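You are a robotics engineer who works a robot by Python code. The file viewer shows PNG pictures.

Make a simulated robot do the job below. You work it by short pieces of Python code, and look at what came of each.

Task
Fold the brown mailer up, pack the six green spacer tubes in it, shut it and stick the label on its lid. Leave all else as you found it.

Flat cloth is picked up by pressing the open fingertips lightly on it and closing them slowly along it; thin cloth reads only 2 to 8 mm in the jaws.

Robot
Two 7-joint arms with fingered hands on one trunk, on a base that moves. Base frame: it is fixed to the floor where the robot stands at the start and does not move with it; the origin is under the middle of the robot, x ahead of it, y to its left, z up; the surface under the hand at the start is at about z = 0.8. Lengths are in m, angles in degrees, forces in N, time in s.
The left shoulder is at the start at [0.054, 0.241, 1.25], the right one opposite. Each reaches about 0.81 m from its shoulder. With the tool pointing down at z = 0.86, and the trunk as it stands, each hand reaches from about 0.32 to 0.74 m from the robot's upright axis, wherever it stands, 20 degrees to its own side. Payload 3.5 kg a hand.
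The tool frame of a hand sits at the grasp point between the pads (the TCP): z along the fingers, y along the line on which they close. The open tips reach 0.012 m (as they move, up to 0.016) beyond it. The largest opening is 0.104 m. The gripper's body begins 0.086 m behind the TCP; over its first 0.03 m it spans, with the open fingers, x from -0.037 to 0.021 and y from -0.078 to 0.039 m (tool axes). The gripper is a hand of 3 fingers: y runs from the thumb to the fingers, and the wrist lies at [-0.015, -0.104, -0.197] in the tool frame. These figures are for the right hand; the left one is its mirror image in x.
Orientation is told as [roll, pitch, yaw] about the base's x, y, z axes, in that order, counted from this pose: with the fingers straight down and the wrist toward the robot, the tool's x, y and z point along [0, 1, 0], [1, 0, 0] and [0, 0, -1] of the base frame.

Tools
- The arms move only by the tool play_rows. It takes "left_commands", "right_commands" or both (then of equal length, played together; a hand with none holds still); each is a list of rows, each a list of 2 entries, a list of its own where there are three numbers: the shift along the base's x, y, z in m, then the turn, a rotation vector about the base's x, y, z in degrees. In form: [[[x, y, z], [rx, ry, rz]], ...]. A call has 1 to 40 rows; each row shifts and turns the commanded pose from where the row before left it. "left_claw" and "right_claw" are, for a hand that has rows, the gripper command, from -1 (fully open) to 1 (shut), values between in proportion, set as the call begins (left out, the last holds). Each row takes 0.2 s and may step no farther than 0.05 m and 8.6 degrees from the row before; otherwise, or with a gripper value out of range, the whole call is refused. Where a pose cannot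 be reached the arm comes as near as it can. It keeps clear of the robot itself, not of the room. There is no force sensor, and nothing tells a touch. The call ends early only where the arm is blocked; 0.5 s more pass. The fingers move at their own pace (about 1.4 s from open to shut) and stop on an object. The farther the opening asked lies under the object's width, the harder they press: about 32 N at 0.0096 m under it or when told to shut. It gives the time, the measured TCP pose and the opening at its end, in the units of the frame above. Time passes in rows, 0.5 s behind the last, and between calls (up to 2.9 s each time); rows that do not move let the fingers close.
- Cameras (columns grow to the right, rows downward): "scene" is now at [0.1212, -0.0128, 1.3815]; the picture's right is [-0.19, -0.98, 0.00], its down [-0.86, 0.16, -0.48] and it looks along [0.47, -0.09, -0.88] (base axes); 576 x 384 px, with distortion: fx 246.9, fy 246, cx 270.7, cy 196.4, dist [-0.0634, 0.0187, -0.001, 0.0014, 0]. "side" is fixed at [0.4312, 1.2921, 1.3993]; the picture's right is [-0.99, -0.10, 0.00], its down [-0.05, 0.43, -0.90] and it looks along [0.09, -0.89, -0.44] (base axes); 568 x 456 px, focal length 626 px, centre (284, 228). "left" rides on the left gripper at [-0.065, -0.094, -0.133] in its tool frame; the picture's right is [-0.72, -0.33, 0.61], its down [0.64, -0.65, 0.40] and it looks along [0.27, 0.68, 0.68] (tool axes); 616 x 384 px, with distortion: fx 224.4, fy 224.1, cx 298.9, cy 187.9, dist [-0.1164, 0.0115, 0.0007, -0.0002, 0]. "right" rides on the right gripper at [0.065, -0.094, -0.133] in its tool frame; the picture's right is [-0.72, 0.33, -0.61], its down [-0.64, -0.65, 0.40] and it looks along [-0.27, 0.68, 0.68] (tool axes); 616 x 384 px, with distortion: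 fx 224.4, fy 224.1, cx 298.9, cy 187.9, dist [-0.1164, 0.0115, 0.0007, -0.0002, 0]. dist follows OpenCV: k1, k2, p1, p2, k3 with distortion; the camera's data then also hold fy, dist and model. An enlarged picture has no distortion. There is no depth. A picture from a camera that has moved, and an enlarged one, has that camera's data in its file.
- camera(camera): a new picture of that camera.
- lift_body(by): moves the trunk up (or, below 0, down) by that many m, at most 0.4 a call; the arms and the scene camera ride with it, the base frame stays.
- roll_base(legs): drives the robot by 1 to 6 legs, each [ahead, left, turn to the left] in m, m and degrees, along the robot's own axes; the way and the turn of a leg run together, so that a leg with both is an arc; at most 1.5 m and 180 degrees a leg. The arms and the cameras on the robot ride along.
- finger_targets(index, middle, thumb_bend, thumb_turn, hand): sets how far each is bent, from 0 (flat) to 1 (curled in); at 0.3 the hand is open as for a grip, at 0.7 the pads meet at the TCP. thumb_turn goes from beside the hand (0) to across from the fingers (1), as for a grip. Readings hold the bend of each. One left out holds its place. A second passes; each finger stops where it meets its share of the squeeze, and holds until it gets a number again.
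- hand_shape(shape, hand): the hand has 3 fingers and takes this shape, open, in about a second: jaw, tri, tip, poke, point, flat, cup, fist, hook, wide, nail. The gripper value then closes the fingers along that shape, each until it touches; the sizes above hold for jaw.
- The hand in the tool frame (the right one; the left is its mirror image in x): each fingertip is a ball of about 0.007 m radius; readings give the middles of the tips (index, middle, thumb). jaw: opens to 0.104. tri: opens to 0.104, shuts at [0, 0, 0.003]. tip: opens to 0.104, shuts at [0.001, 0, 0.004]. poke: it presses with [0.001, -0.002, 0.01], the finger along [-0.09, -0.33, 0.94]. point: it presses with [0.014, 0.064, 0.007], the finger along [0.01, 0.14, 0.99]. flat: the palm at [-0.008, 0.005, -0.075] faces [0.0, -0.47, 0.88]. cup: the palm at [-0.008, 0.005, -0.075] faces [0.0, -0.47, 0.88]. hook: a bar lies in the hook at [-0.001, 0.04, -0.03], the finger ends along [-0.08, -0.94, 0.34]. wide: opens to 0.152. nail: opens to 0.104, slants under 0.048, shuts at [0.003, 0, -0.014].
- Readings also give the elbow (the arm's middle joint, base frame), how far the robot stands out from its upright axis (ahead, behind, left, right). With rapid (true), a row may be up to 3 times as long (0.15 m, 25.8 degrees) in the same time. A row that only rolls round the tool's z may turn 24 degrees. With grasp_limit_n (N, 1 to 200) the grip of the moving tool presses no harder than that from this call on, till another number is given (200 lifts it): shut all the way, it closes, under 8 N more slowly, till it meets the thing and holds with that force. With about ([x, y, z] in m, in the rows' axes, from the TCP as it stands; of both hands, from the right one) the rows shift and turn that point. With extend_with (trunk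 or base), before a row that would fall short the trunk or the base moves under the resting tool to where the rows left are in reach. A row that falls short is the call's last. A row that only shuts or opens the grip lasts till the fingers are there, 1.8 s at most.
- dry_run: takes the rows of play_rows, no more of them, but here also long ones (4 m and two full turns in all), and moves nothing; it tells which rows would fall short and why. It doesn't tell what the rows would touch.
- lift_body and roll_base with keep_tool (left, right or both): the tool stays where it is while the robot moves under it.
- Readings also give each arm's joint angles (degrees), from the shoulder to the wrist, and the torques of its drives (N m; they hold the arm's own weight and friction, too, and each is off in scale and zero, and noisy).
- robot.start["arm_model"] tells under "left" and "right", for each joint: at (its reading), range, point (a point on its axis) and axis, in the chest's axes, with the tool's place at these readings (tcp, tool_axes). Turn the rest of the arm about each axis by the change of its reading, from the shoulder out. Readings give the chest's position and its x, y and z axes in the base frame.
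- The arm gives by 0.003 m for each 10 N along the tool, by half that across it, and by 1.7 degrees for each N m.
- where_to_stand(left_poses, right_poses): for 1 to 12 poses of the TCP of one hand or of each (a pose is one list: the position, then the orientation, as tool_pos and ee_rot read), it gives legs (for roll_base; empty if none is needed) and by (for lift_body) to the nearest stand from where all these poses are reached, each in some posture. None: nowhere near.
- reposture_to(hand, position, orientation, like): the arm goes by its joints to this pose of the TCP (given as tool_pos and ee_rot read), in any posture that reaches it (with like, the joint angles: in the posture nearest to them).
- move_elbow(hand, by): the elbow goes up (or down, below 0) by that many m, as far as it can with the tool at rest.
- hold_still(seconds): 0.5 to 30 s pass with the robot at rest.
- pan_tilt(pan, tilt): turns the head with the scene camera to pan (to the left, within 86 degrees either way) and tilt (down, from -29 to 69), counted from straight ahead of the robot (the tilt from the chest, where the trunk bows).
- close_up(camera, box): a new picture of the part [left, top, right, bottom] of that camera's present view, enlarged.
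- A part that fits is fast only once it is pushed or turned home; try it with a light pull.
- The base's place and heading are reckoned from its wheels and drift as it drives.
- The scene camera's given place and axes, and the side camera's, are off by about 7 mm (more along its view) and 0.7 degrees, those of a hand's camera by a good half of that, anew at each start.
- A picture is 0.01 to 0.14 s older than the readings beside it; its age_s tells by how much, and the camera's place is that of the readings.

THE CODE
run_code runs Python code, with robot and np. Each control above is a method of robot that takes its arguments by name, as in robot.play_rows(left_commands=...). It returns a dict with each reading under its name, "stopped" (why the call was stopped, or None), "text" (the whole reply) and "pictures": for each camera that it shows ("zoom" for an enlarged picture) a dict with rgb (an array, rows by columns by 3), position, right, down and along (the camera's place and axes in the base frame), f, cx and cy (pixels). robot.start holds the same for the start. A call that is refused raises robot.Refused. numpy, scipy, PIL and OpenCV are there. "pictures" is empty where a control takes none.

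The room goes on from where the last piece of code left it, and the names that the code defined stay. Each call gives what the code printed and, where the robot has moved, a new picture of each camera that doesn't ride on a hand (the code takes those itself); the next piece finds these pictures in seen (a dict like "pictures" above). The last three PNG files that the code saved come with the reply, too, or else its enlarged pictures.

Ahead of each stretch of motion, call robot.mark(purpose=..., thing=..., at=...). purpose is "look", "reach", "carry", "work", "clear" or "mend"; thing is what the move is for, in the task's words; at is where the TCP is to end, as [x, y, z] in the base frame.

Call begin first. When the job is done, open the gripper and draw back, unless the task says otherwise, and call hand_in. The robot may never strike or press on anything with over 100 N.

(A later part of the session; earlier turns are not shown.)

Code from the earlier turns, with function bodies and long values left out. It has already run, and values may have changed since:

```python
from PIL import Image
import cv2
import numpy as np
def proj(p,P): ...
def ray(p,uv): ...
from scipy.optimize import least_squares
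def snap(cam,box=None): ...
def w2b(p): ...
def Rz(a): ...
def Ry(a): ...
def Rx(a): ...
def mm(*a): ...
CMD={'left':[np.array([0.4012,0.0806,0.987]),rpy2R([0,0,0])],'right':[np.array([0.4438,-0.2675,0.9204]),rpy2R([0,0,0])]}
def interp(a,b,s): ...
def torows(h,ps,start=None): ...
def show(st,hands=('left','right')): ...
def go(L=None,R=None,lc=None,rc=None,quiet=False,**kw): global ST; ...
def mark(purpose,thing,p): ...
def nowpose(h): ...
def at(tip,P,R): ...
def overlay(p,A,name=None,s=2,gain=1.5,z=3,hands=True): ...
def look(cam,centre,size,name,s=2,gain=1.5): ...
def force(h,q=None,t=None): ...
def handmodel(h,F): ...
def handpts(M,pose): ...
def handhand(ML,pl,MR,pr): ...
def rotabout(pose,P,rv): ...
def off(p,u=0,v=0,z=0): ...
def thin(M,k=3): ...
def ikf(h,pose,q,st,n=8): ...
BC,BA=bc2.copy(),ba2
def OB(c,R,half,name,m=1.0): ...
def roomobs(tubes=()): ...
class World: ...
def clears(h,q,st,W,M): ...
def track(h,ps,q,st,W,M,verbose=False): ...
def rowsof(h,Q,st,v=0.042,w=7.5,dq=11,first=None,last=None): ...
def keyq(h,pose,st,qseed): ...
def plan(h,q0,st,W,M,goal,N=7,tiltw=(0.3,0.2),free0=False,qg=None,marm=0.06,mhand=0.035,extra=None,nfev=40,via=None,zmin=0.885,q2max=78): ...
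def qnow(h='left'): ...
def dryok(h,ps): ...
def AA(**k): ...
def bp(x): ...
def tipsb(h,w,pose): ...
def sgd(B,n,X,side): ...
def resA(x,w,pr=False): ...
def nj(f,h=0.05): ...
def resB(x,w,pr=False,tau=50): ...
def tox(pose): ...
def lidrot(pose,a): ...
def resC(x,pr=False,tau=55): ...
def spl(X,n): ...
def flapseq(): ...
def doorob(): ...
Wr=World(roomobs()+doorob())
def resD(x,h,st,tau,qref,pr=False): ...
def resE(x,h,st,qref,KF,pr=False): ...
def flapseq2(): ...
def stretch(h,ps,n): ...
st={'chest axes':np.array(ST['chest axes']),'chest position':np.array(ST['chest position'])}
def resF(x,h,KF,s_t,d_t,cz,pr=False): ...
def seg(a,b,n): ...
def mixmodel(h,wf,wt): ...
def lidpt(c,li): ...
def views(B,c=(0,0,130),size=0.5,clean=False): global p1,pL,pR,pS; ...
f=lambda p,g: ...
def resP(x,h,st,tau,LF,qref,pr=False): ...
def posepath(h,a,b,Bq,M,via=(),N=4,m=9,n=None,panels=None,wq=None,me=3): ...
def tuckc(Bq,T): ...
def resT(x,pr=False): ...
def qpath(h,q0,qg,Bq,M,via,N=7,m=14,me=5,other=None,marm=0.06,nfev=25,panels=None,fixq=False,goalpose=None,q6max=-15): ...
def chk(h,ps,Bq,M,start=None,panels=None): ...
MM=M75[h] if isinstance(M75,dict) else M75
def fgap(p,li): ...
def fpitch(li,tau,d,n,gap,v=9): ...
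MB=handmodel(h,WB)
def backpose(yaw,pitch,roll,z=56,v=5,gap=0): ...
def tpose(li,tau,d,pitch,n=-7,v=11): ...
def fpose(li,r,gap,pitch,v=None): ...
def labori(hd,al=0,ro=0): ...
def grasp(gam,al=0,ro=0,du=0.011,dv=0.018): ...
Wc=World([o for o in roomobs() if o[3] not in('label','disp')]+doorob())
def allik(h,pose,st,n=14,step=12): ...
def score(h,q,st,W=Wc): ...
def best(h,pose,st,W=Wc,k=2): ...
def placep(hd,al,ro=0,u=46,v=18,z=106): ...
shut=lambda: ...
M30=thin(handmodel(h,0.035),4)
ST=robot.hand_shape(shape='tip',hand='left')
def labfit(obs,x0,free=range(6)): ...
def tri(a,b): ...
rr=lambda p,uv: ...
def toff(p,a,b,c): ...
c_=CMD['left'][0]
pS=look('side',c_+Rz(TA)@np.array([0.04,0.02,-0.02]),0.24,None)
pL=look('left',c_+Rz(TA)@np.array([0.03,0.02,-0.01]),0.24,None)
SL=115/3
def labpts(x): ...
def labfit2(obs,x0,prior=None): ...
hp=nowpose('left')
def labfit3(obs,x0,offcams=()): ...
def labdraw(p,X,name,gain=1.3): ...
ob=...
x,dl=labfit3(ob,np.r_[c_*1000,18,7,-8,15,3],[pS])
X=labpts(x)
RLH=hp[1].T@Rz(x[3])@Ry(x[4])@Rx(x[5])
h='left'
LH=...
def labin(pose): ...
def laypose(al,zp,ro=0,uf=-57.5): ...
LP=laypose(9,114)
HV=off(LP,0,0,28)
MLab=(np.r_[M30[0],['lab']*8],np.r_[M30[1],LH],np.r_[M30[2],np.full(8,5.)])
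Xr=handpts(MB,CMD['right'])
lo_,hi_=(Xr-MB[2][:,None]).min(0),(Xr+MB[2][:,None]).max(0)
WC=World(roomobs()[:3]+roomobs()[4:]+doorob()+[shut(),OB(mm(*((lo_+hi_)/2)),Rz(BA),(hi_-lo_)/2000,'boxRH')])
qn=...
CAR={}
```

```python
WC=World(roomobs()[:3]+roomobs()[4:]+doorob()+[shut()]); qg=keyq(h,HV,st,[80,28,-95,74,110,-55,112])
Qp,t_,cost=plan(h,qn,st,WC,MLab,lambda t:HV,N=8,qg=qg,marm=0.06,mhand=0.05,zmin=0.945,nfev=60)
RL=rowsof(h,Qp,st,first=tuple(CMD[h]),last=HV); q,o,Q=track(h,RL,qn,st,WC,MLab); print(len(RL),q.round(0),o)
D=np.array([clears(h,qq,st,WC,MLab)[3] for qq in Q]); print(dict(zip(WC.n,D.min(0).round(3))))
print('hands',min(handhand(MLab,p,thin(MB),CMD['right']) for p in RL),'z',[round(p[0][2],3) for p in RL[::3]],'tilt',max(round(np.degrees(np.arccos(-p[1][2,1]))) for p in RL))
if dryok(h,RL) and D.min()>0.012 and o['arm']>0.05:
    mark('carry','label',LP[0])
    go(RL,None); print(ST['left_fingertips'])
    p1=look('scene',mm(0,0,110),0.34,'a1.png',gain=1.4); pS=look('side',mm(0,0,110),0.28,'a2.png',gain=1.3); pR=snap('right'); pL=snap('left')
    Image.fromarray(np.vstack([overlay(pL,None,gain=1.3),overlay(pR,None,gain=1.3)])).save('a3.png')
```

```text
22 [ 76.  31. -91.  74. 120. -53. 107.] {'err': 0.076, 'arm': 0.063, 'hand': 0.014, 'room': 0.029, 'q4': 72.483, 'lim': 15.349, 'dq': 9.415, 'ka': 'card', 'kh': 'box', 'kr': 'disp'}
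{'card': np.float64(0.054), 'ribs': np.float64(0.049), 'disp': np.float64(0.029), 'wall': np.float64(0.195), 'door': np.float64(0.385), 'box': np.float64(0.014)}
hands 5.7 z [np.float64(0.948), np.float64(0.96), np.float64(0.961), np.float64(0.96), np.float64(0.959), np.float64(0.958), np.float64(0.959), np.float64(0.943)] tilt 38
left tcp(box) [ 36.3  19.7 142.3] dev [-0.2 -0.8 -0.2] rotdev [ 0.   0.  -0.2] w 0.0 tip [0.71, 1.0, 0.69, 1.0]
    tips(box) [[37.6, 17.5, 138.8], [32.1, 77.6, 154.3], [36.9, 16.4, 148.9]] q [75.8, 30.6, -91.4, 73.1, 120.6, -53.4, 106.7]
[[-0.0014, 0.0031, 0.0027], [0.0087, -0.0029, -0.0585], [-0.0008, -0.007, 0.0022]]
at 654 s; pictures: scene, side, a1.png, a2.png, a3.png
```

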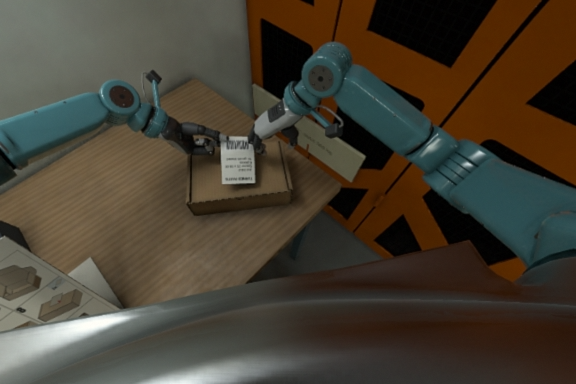

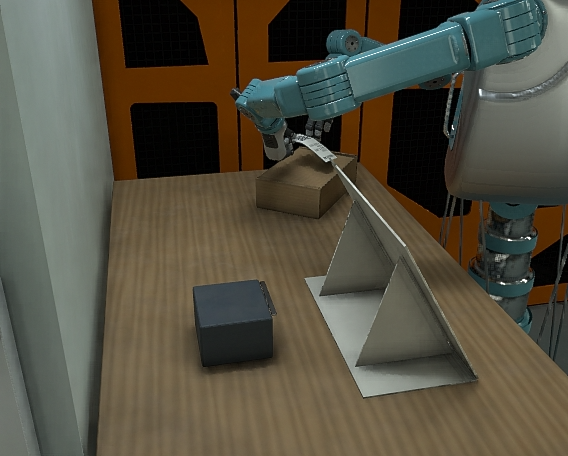

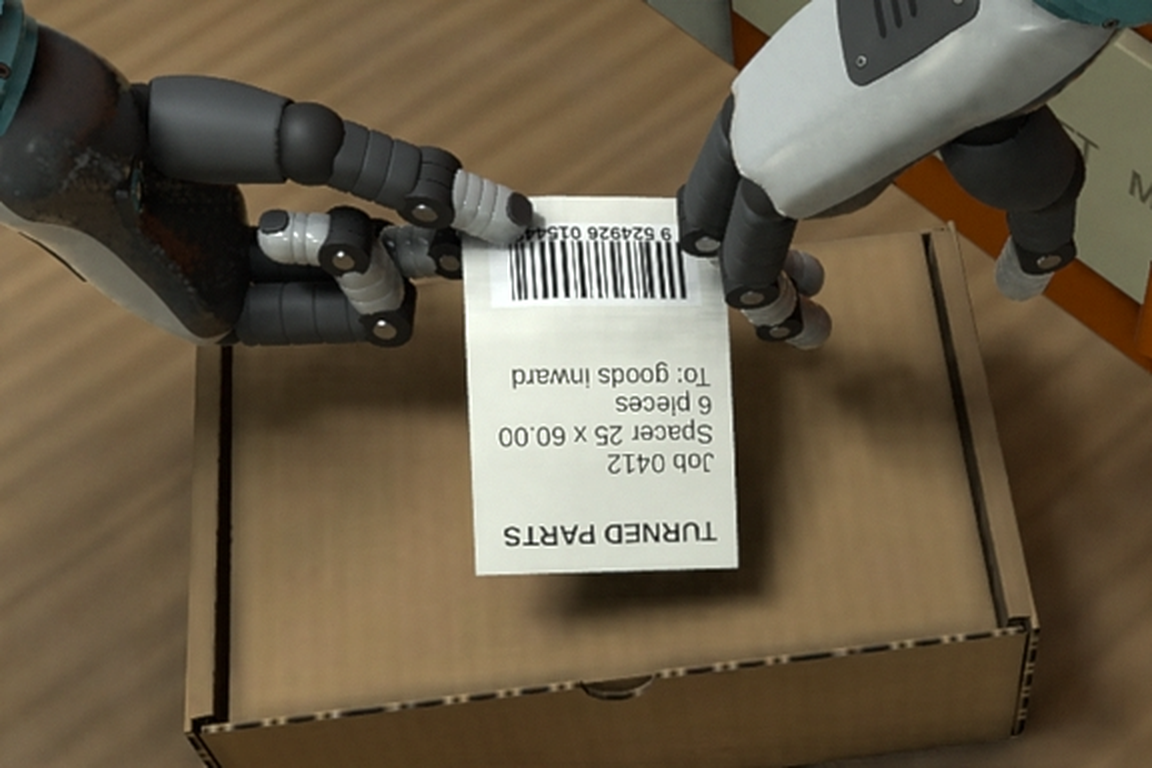

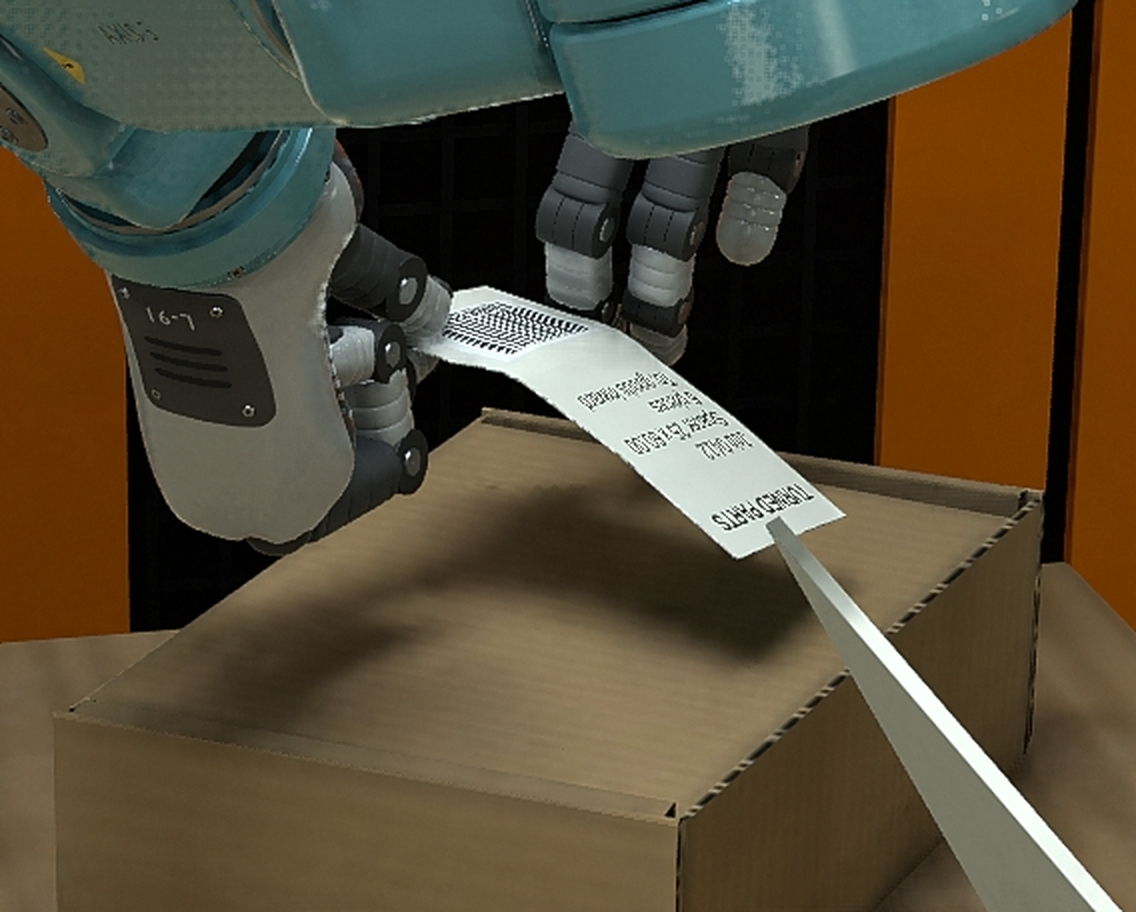

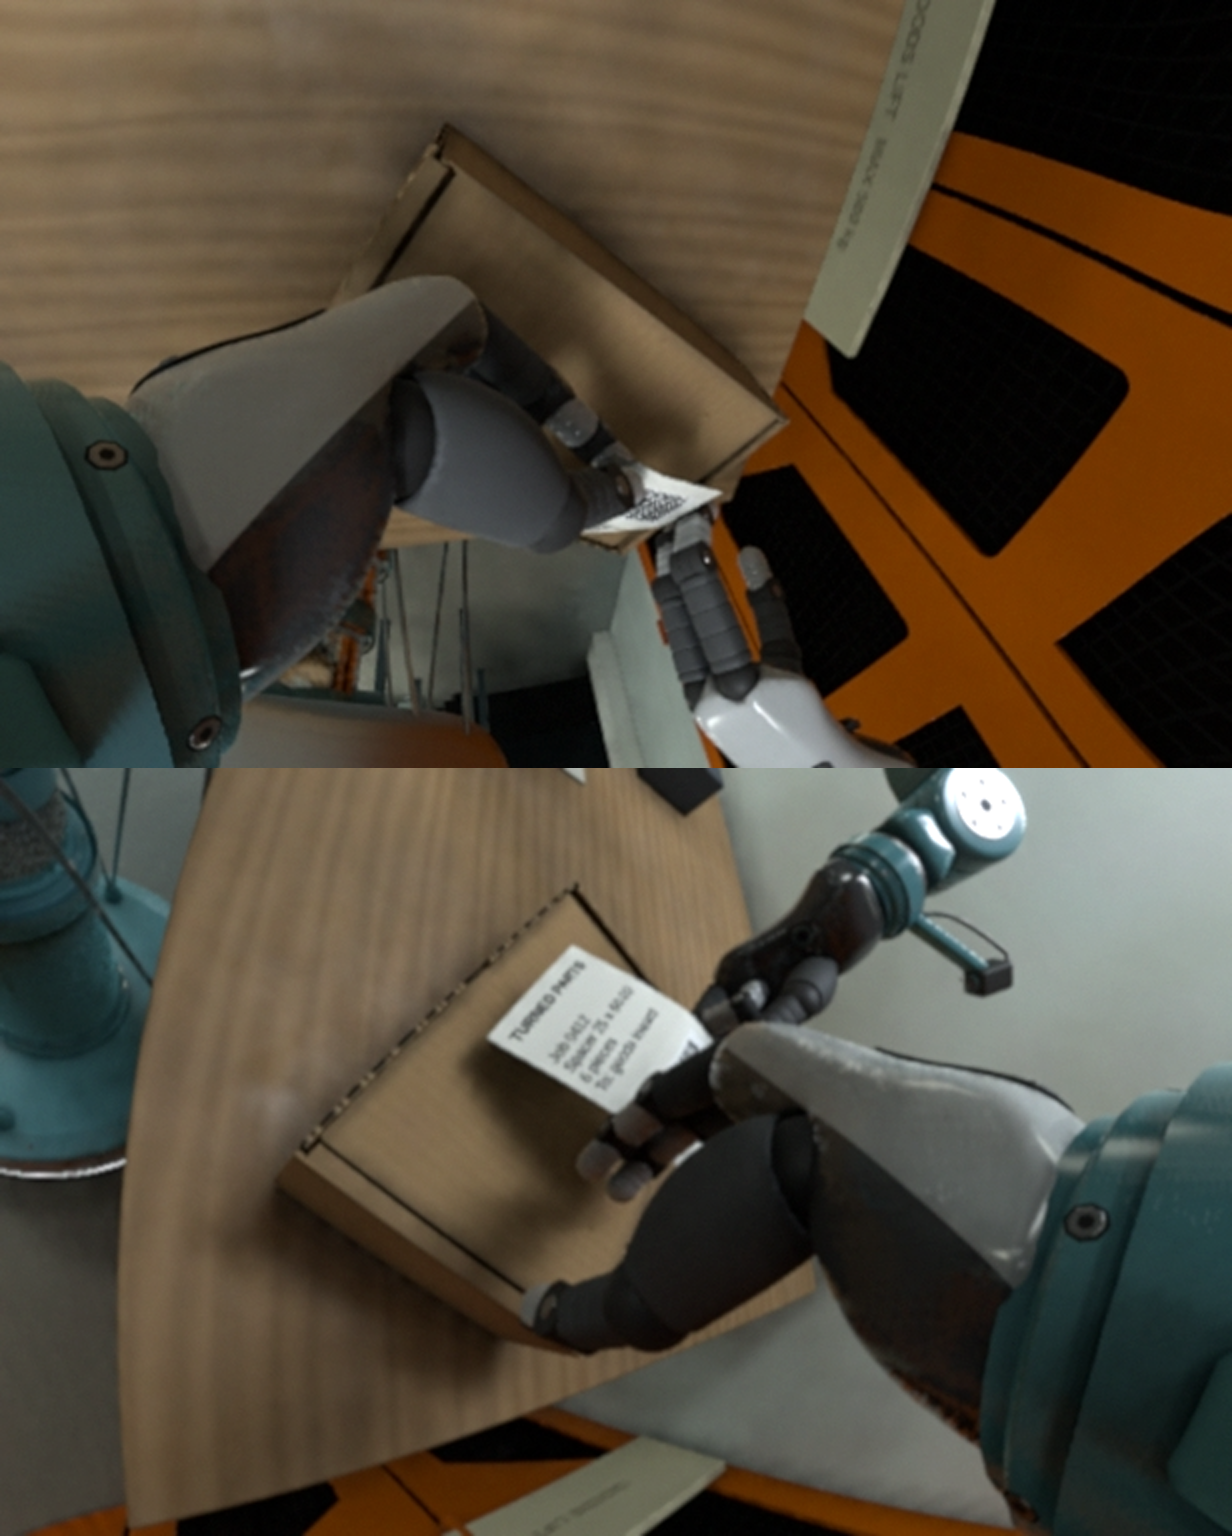

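```python
def trin(rs):
    M_=np.zeros((3,3)); b=np.zeros(3)
    for o,d in rs: P=np.eye(3)-np.outer(d,d); M_+=P; b+=P@o
    X=np.linalg.solve(M_,b); return w2b(X)*1000,[round(float(np.linalg.norm(np.cross(X-o,d))*1000),1) for o,d in rs]
for nm,ob in (('far L',[(p1,(476,575)),(pS,(737,558)),(pR,(572,178))]),('far R',[(p1,(738,568)),(pS,(846,516)),(pR,(487,272))]),('far L 2',[(p1,(476,575)),(pS,(737,558))]),('far R 2',[(p1,(738,568)),(pS,(846,516))]),
              ('near R',[(pS,(487,287)),(pL,(721,494))]),('box FL',[(p1,(185,733)),(pS,(682,822))]),('box FR',[(p1,(1039,626)),(pS,(1042,492))]),('box BR',[(p1,(956,224)),(pS,(483,408))])):
    X,e=trin([rr(p,uv) for p,uv in ob]); print(nm,X.round(1),e)
print(labin(HV).round(0).tolist())
a=look('side',mm(-75,0,72),0.14,'a1.png',gain=1.8)
```

```text
far L [-57.9  35.2 105.4] [0.6, 0.1, 0.6]
far R [-57.  -39.8  92. ] [0.6, 0.5, 0.4]
far L 2 [-57.8  35.4 105.7] [0.3, 0.3]
far R 2 [-57.4 -39.3  92.5] [0.3, 0.3]
near R [ 46.2 -50.4 135.4] [0.8, 0.8]
box FL [-81.6 126.1  75.3] [0.8, 0.8]
box FR [ -79.1 -126.9   74.8] [0.4, 0.4]
box BR [  81.  -126.9   74.1] [0.4, 0.4]
[[47.0, 32.0, 148.0], [47.0, -44.0, 136.0], [9.0, 33.0, 141.0], [9.0, -43.0, 129.0], [-25.0, 35.0, 125.0], [-25.0, -41.0, 113.0], [-57.0, 38.0, 107.0], [-58.0, -38.0, 95.0]]
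at 654 s; pictures: a1.png
```

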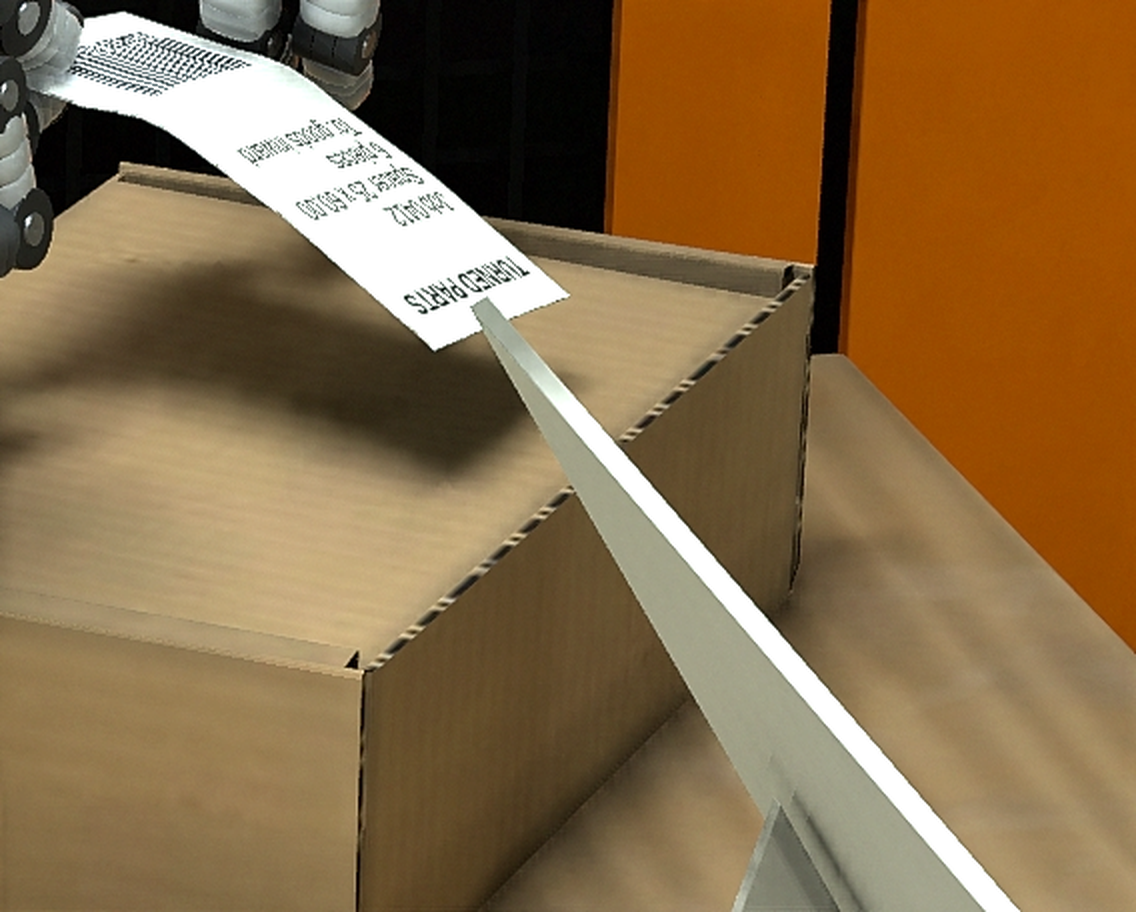

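```python
h='left'; toT=lambda X: (mm(*X)-HV[0])@HV[1]*1000
LH[6]=toT([-57.9,35.2,105.4]); LH[7]=toT([-57,-39.8,92]); LH[1]=toT([46.2,-49,135.4])
LP=laypose(4,119.5,ro=5,uf=-56.5); LPb=laypose(4,119.5,ro=-5,uf=-56.5)
if labin(LPb)[6:,2].mean()<labin(LP)[6:,2].mean(): LP=LPb
LP=rotabout(LP,mm(-56.5,0,72),np.array([0,0,0.5])); print(labin(LP).round(0).tolist())
Xh=handpts(handmodel(h,0.012),LP); Mh=handmodel(h,0.012); print('lowest',{k:round(float((Xh[:,2]-Mh[2])[Mh[0]==k].min()),1) for k in ('index','middle','palm')})
mid=interp(CMD[h],LP,0.5); psL=seg(tuple(CMD[h]),off(LP,0,0,9),4)+[off(LP,0,0,4),LP]
zl=lambda u: 75.5-(79-u)*0.027
def pat(u,dz,v=0): return bp([u,v,zl(u)+11+dz,90.5,1.2,0])
psR=[bp([-10,-102,131,87,-7,-8]),bp([-32,-92,131,88,-5,-6]),bp([-47,-68,127,89,-3,-4]),bp([-51,-38,121,90,-1,-2]),bp([-50,-12,114,90.5,0.5,-0.5]),pat(-49,22)]
print([handhand((MLab[0],np.r_[M30[1],LH],MLab[2]),a,thin(MB),b) for a,b in zip(psL,psR)])
print(track('left',psL,qnow('left'),st,Wc,M30)[:2],track('right',psR,qnow('right'),st,Wr,MM)[:2])
t=robot.dry_run(left_commands=torows('left',psL),right_commands=torows('right',psR))['text']; print(t[:60])
if t.startswith('every row'):
    mark('carry','label',LP[0])
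    go(psL,psR)
    p1=look('scene',mm(0,0,90),0.34,'a1.png',gain=1.4); pS=look('side',mm(0,0,100),0.26,'a2.png',gain=1.3); pR=snap('right'); pL=snap('left')
    Image.fromarray(np.vstack([overlay(pL,None,gain=1.3),overlay(pR,None,gain=1.3)])).save('a3.png')
```

```text
[[44.0, 37.0, 125.0], [43.0, -44.0, 120.0], [7.0, 38.0, 115.0], [7.0, -39.0, 110.0], [-25.0, 39.0, 96.0], [-26.0, -37.0, 91.0], [-57.0, 38.0, 74.0], [-56.0, -38.0, 68.0]]
lowest {'index': 80.1, 'middle': 71.8, 'palm': 83.8}
[7.3, 17.2, 11.9, 29.4, 13.4, 4.1]
(array([ 68.9181,  31.8662, -87.4797,  71.4231, 122.9538, -49.659 ,  95.1462]), {'err': 0.031, 'arm': 0.035, 'hand': 0.227, 'room': 0.227, 'q4': 71.423, 'lim': 41.046, 'dq': 2.864, 'ka': 'card', 'kh': 'card', 'kr': 'card'}) (array([ 44.3844,  16.0696, -48.9233,  95.4022,  62.1056, -76.9488, -34.2371]), {'err': 0.078, 'arm': 0.219, 'hand': 0.285, 'room': 0.285, 'q4': 95.402, 'lim': 32.9, 'dq': 4.643, 'ka': 'door', 'kh': 'door', 'kr': 'door'})
every row is in reach
left fingertips at the last pose, as n
left tcp(box) [ 35.   26.3 119.9] dev [0.9 0.3 0.2] rotdev [ 0.1 -0.2 -0.1] w 0.0 tip [0.71, 1.0, 0.69, 1.0]
    tips(box) [[36.5, 23.7, 116.7], [30.7, 85.0, 126.3], [35.0, 23.6, 126.8]] q [68.7, 31.9, -87.1, 71.2, 122.5, -50.0, 95.1]
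right tcp(box) [-46.8  -0.4 106.3] dev [ 2.2 -0.4  1.3] rotdev [-0.1  0.1  0. ] w 0.05 jaw [0.51, 0.5, 0.52, 1.0]
    tips(box) [[-52.6, 31.9, 103.4], [-36.9, 31.6, 102.8], [-46.8, -33.0, 102.8]] q [45.0, 15.9, -49.0, 94.4, 62.6, -77.0, -34.7]
at 656 s; pictures: scene, side, a1.png, a2.png, a3.png
```

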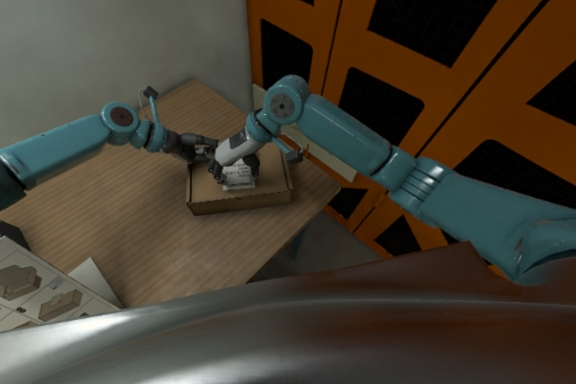

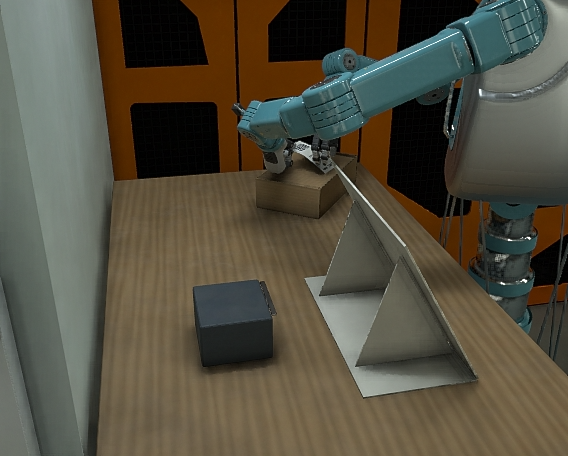

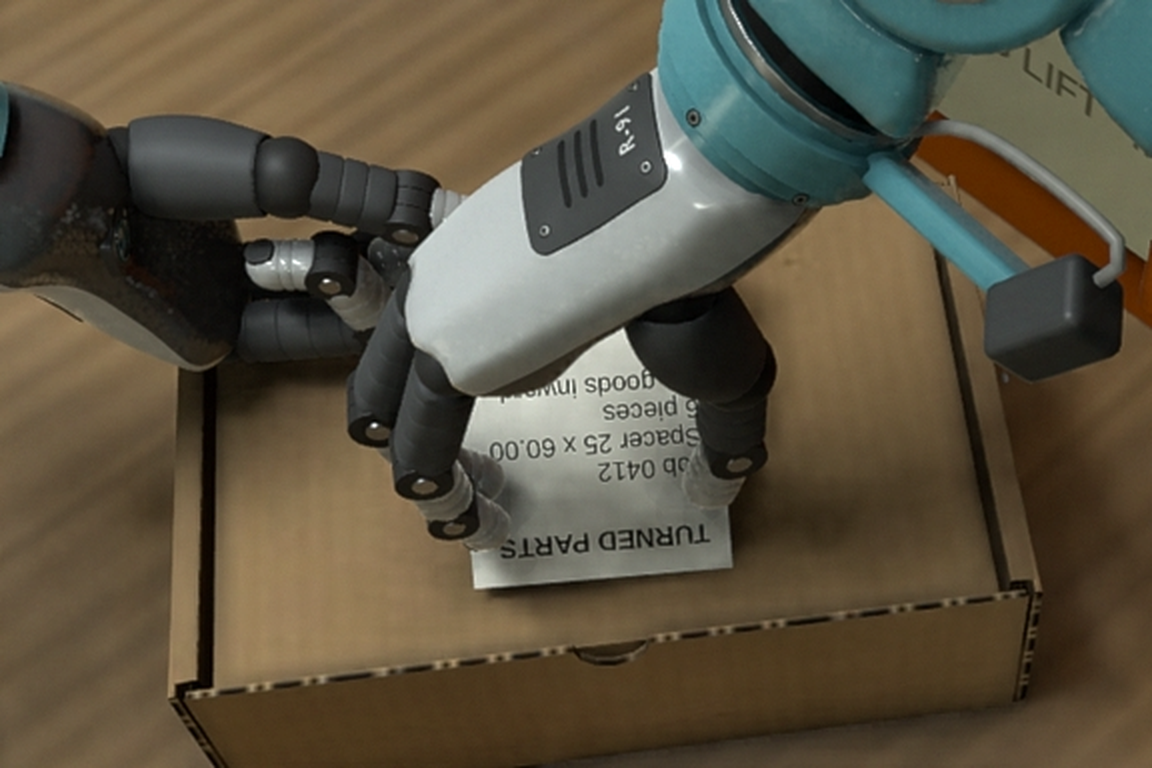

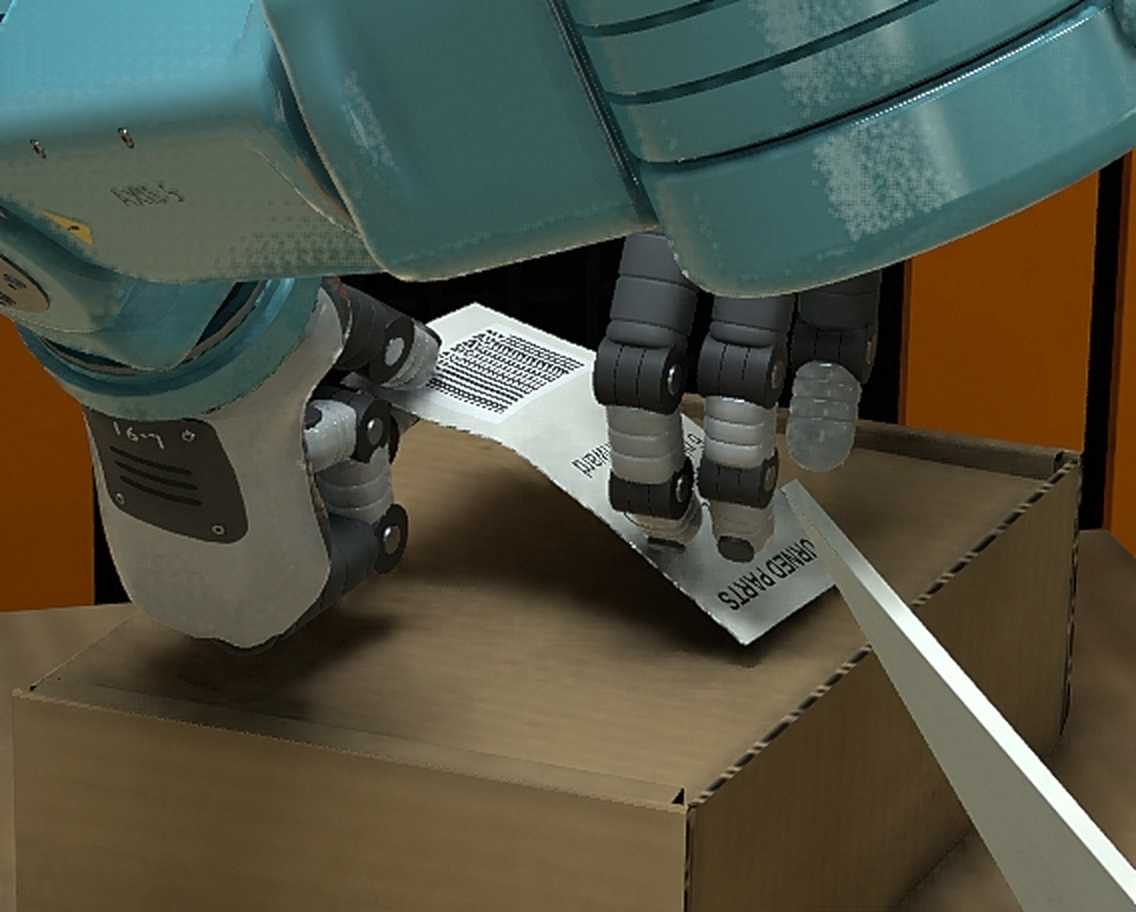

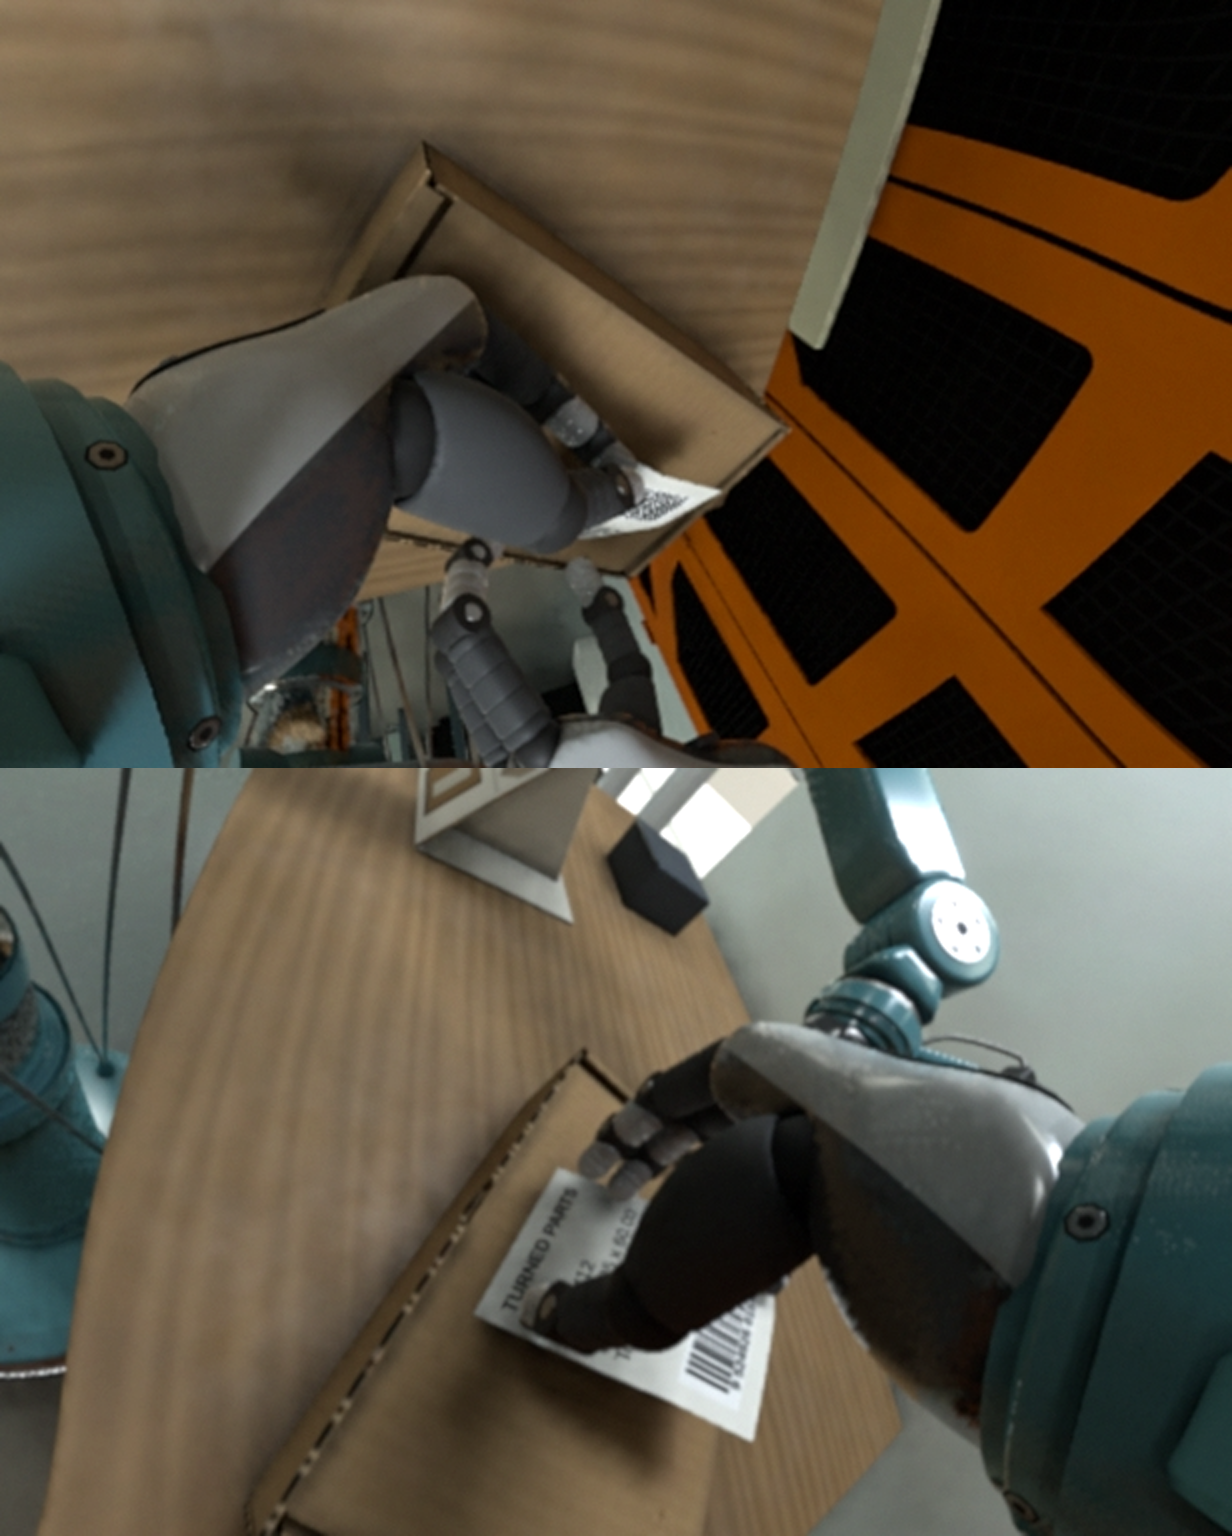

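```python
views(None,c=(0,0,85),size=0.35,clean=True)
show(ST)
print(force('left'),force('right'))
```

```text
left tcp(box) [ 35.   26.3 119.9] dev [0.9 0.3 0.2] rotdev [ 0.1 -0.2 -0.1] w 0.0 tip [0.71, 1.0, 0.69, 1.0]
    tips(box) [[36.5, 23.7, 116.7], [30.7, 85.0, 126.3], [35.0, 23.6, 126.8]] q [68.7, 31.9, -87.1, 71.2, 122.5, -50.0, 95.1]
right tcp(box) [-46.8  -0.4 106.3] dev [ 2.2 -0.4  1.3] rotdev [-0.1  0.1  0. ] w 0.05 jaw [0.51, 0.5, 0.52, 1.0]
    tips(box) [[-52.6, 31.9, 103.4], [-36.9, 31.6, 102.8], [-46.8, -33.0, 102.8]] q [45.0, 15.9, -49.0, 94.4, 62.6, -77.0, -34.7]
[-2.2 -0.4 -0.1] [-3.2 -2.4 -0.2]
at 656 s; pictures: a1.png, a2.png, a3.png
```

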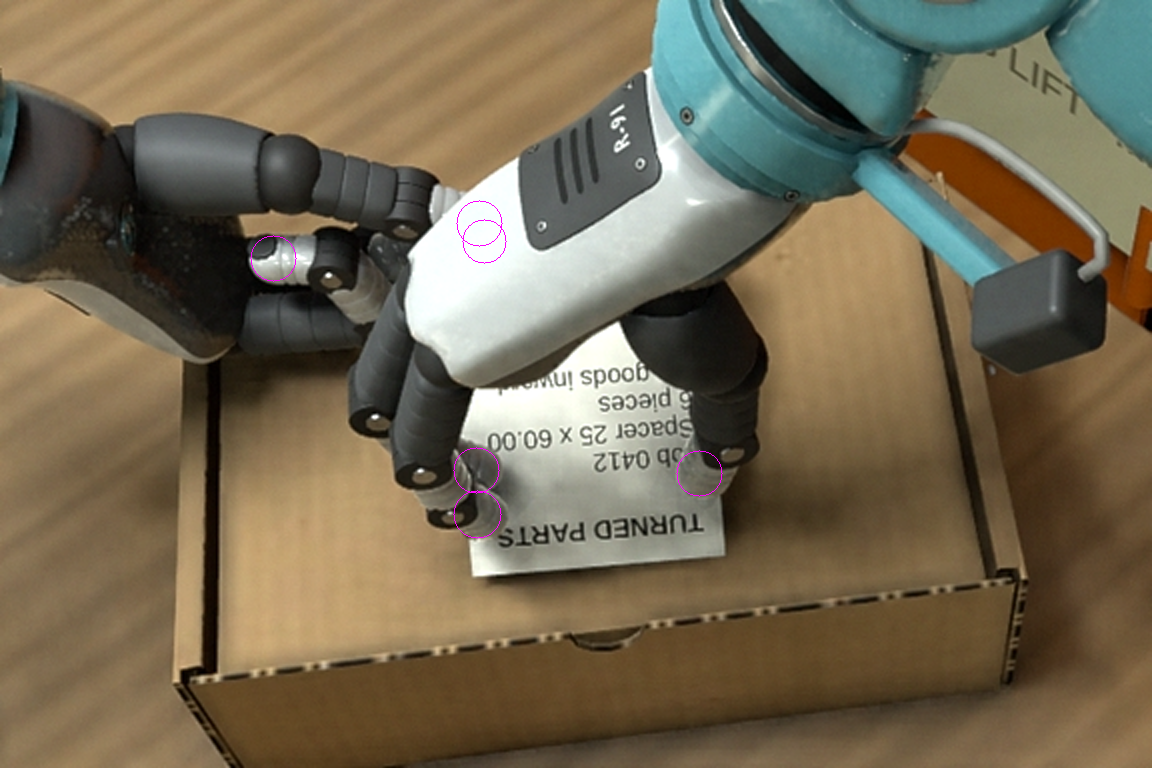

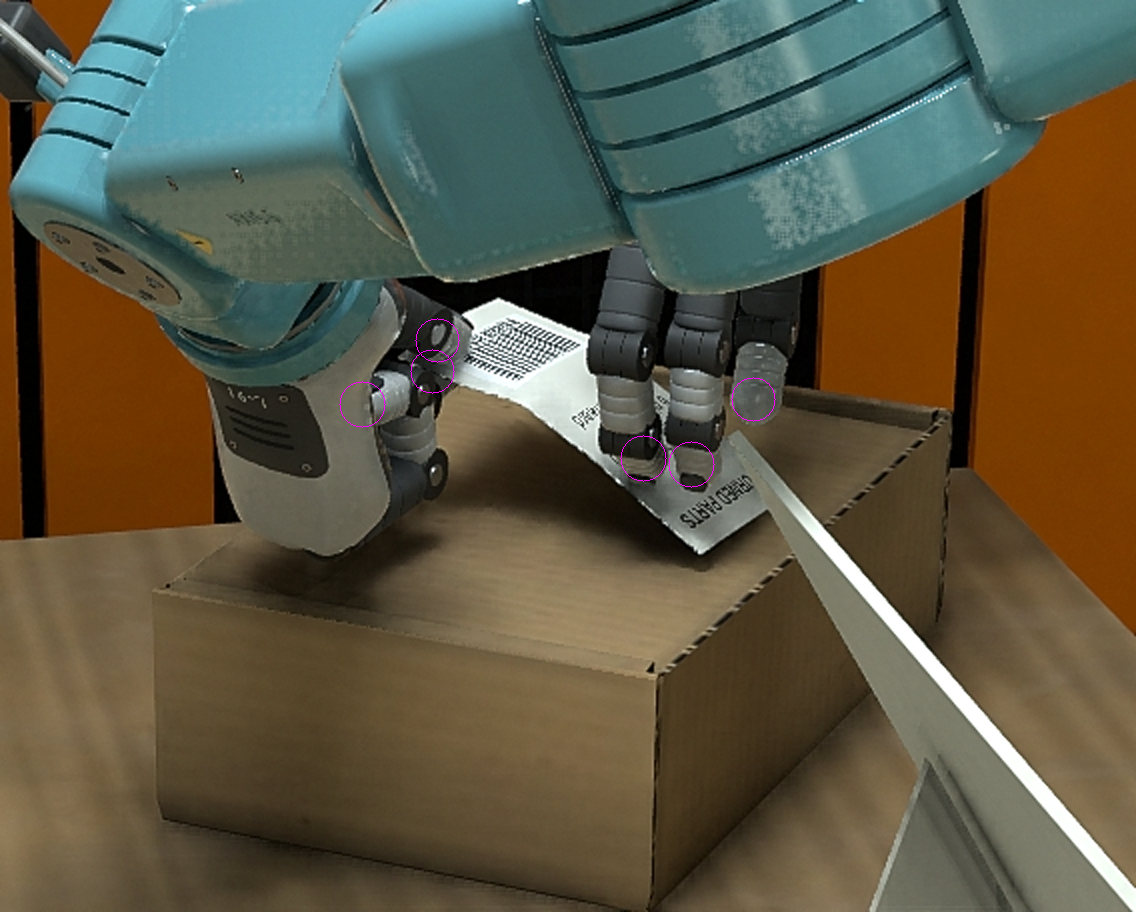

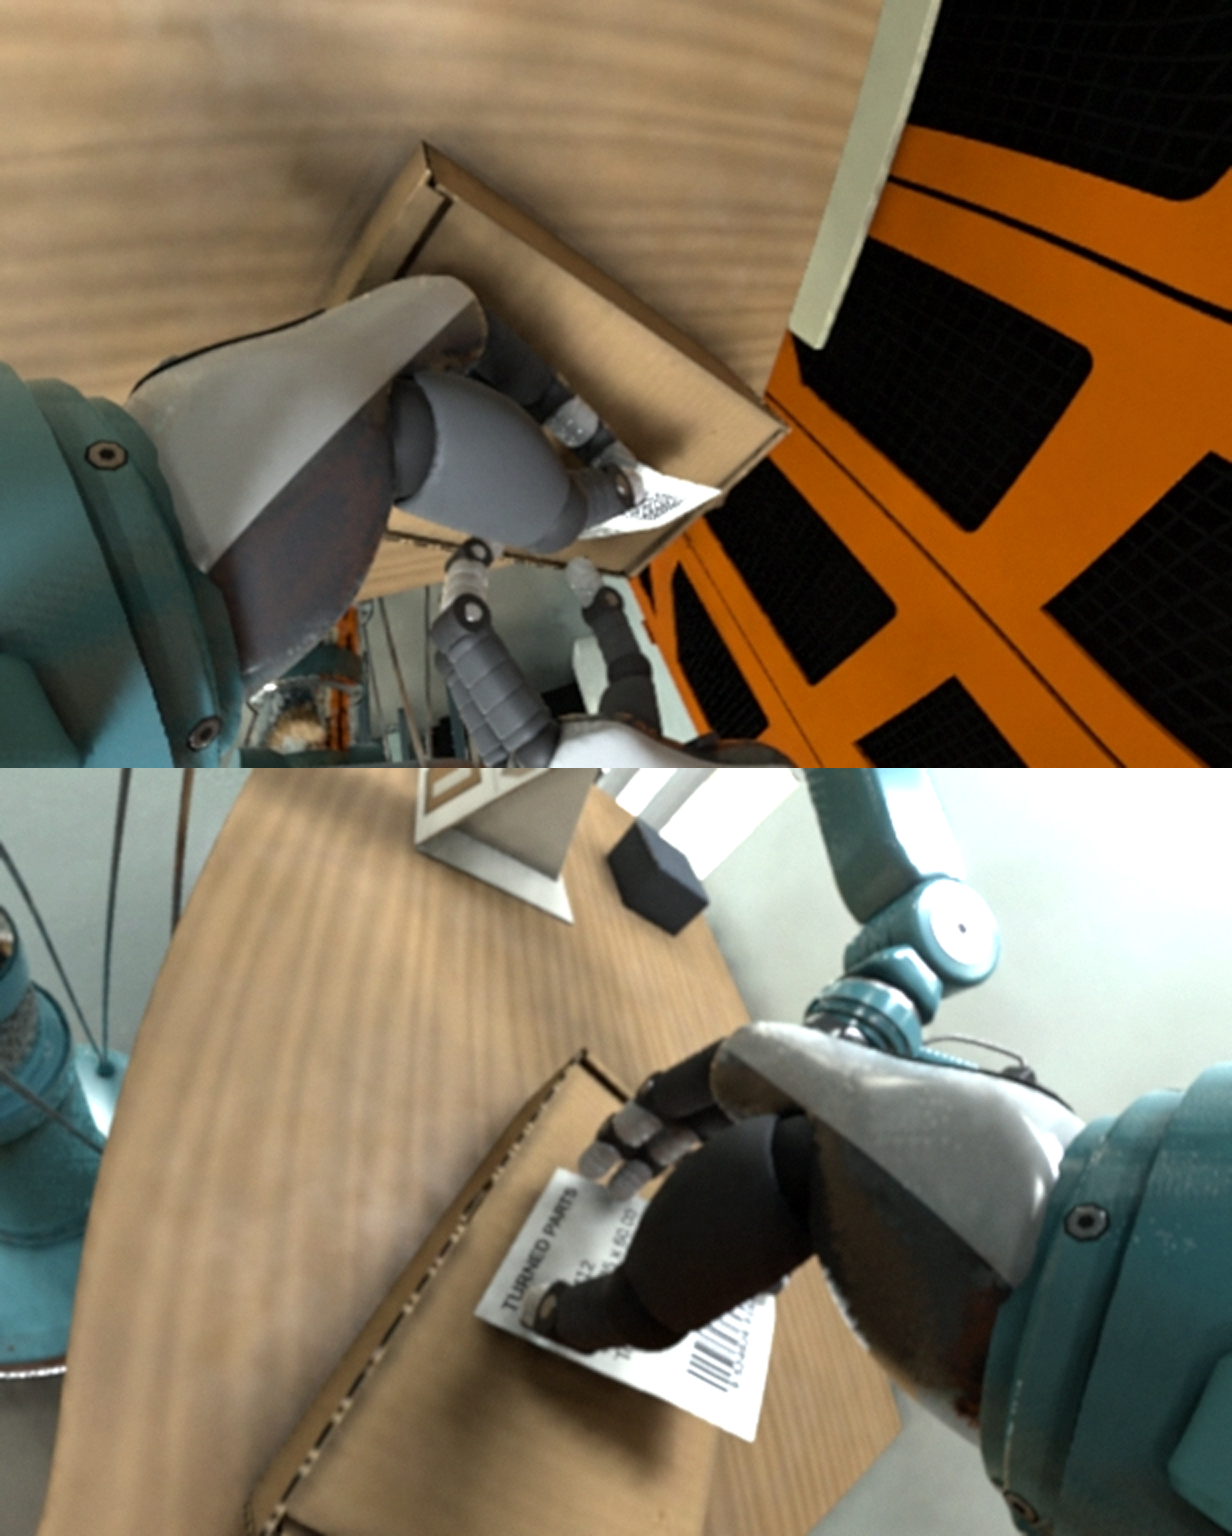

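```python
Rr=[pat(-49,12),pat(-49,3),pat(-49,-2.5),pat(-49,-2.5)]
Ll=[off(LP,u=-1),off(LP,u=-4),off(LP,u=-6,z=-1),off(LP,u=-6,z=-1)]
print(track('left',Ll,np.array(ST['left_joint angles']),st,Wc,M30)[1])
if dryok('right',Rr) and dryok('left',Ll):
    mark('work','label',Rr[-1][0])
    go(L=Ll,R=Rr)
    print(force('left'),force('right'))
    views(None,c=(0,0,85),size=0.35,clean=True)
```

```text
{'err': 0.01, 'arm': 0.033, 'hand': 0.223, 'room': 0.223, 'q4': 71.771, 'lim': 41.509, 'dq': 1.052, 'ka': 'card', 'kh': 'card', 'kr': 'card'}
left tcp(box) [ 27.   27.5 120.7] dev [-1.2  1.5  2. ] rotdev [ 0.2 -0.1  0. ] w 0.0 tip [0.71, 1.0, 0.69, 1.0]
    tips(box) [[28.4, 24.9, 117.5], [22.6, 86.2, 127.1], [26.9, 24.8, 127.6]] q [68.5, 32.7, -87.4, 73.1, 122.0, -49.1, 96.0]
right tcp(box) [-48.3  -0.6  84.9] dev [ 0.7 -0.6  4.4] rotdev [ 0.1 -0.1  0.1] w 0.0506 jaw [0.51, 0.51, 0.51, 1.0]
    tips(box) [[-54.1, 31.6, 82.1], [-38.1, 31.5, 82.7], [-48.2, -33.2, 81.3]] q [43.2, 15.7, -49.9, 92.3, 61.6, -74.3, -37.0]
[-2.1 -0.6  0.7] [ 0.   0.5 -9.9]
at 657 s; pictures: scene, side, a1.png, a2.png, a3.png
```

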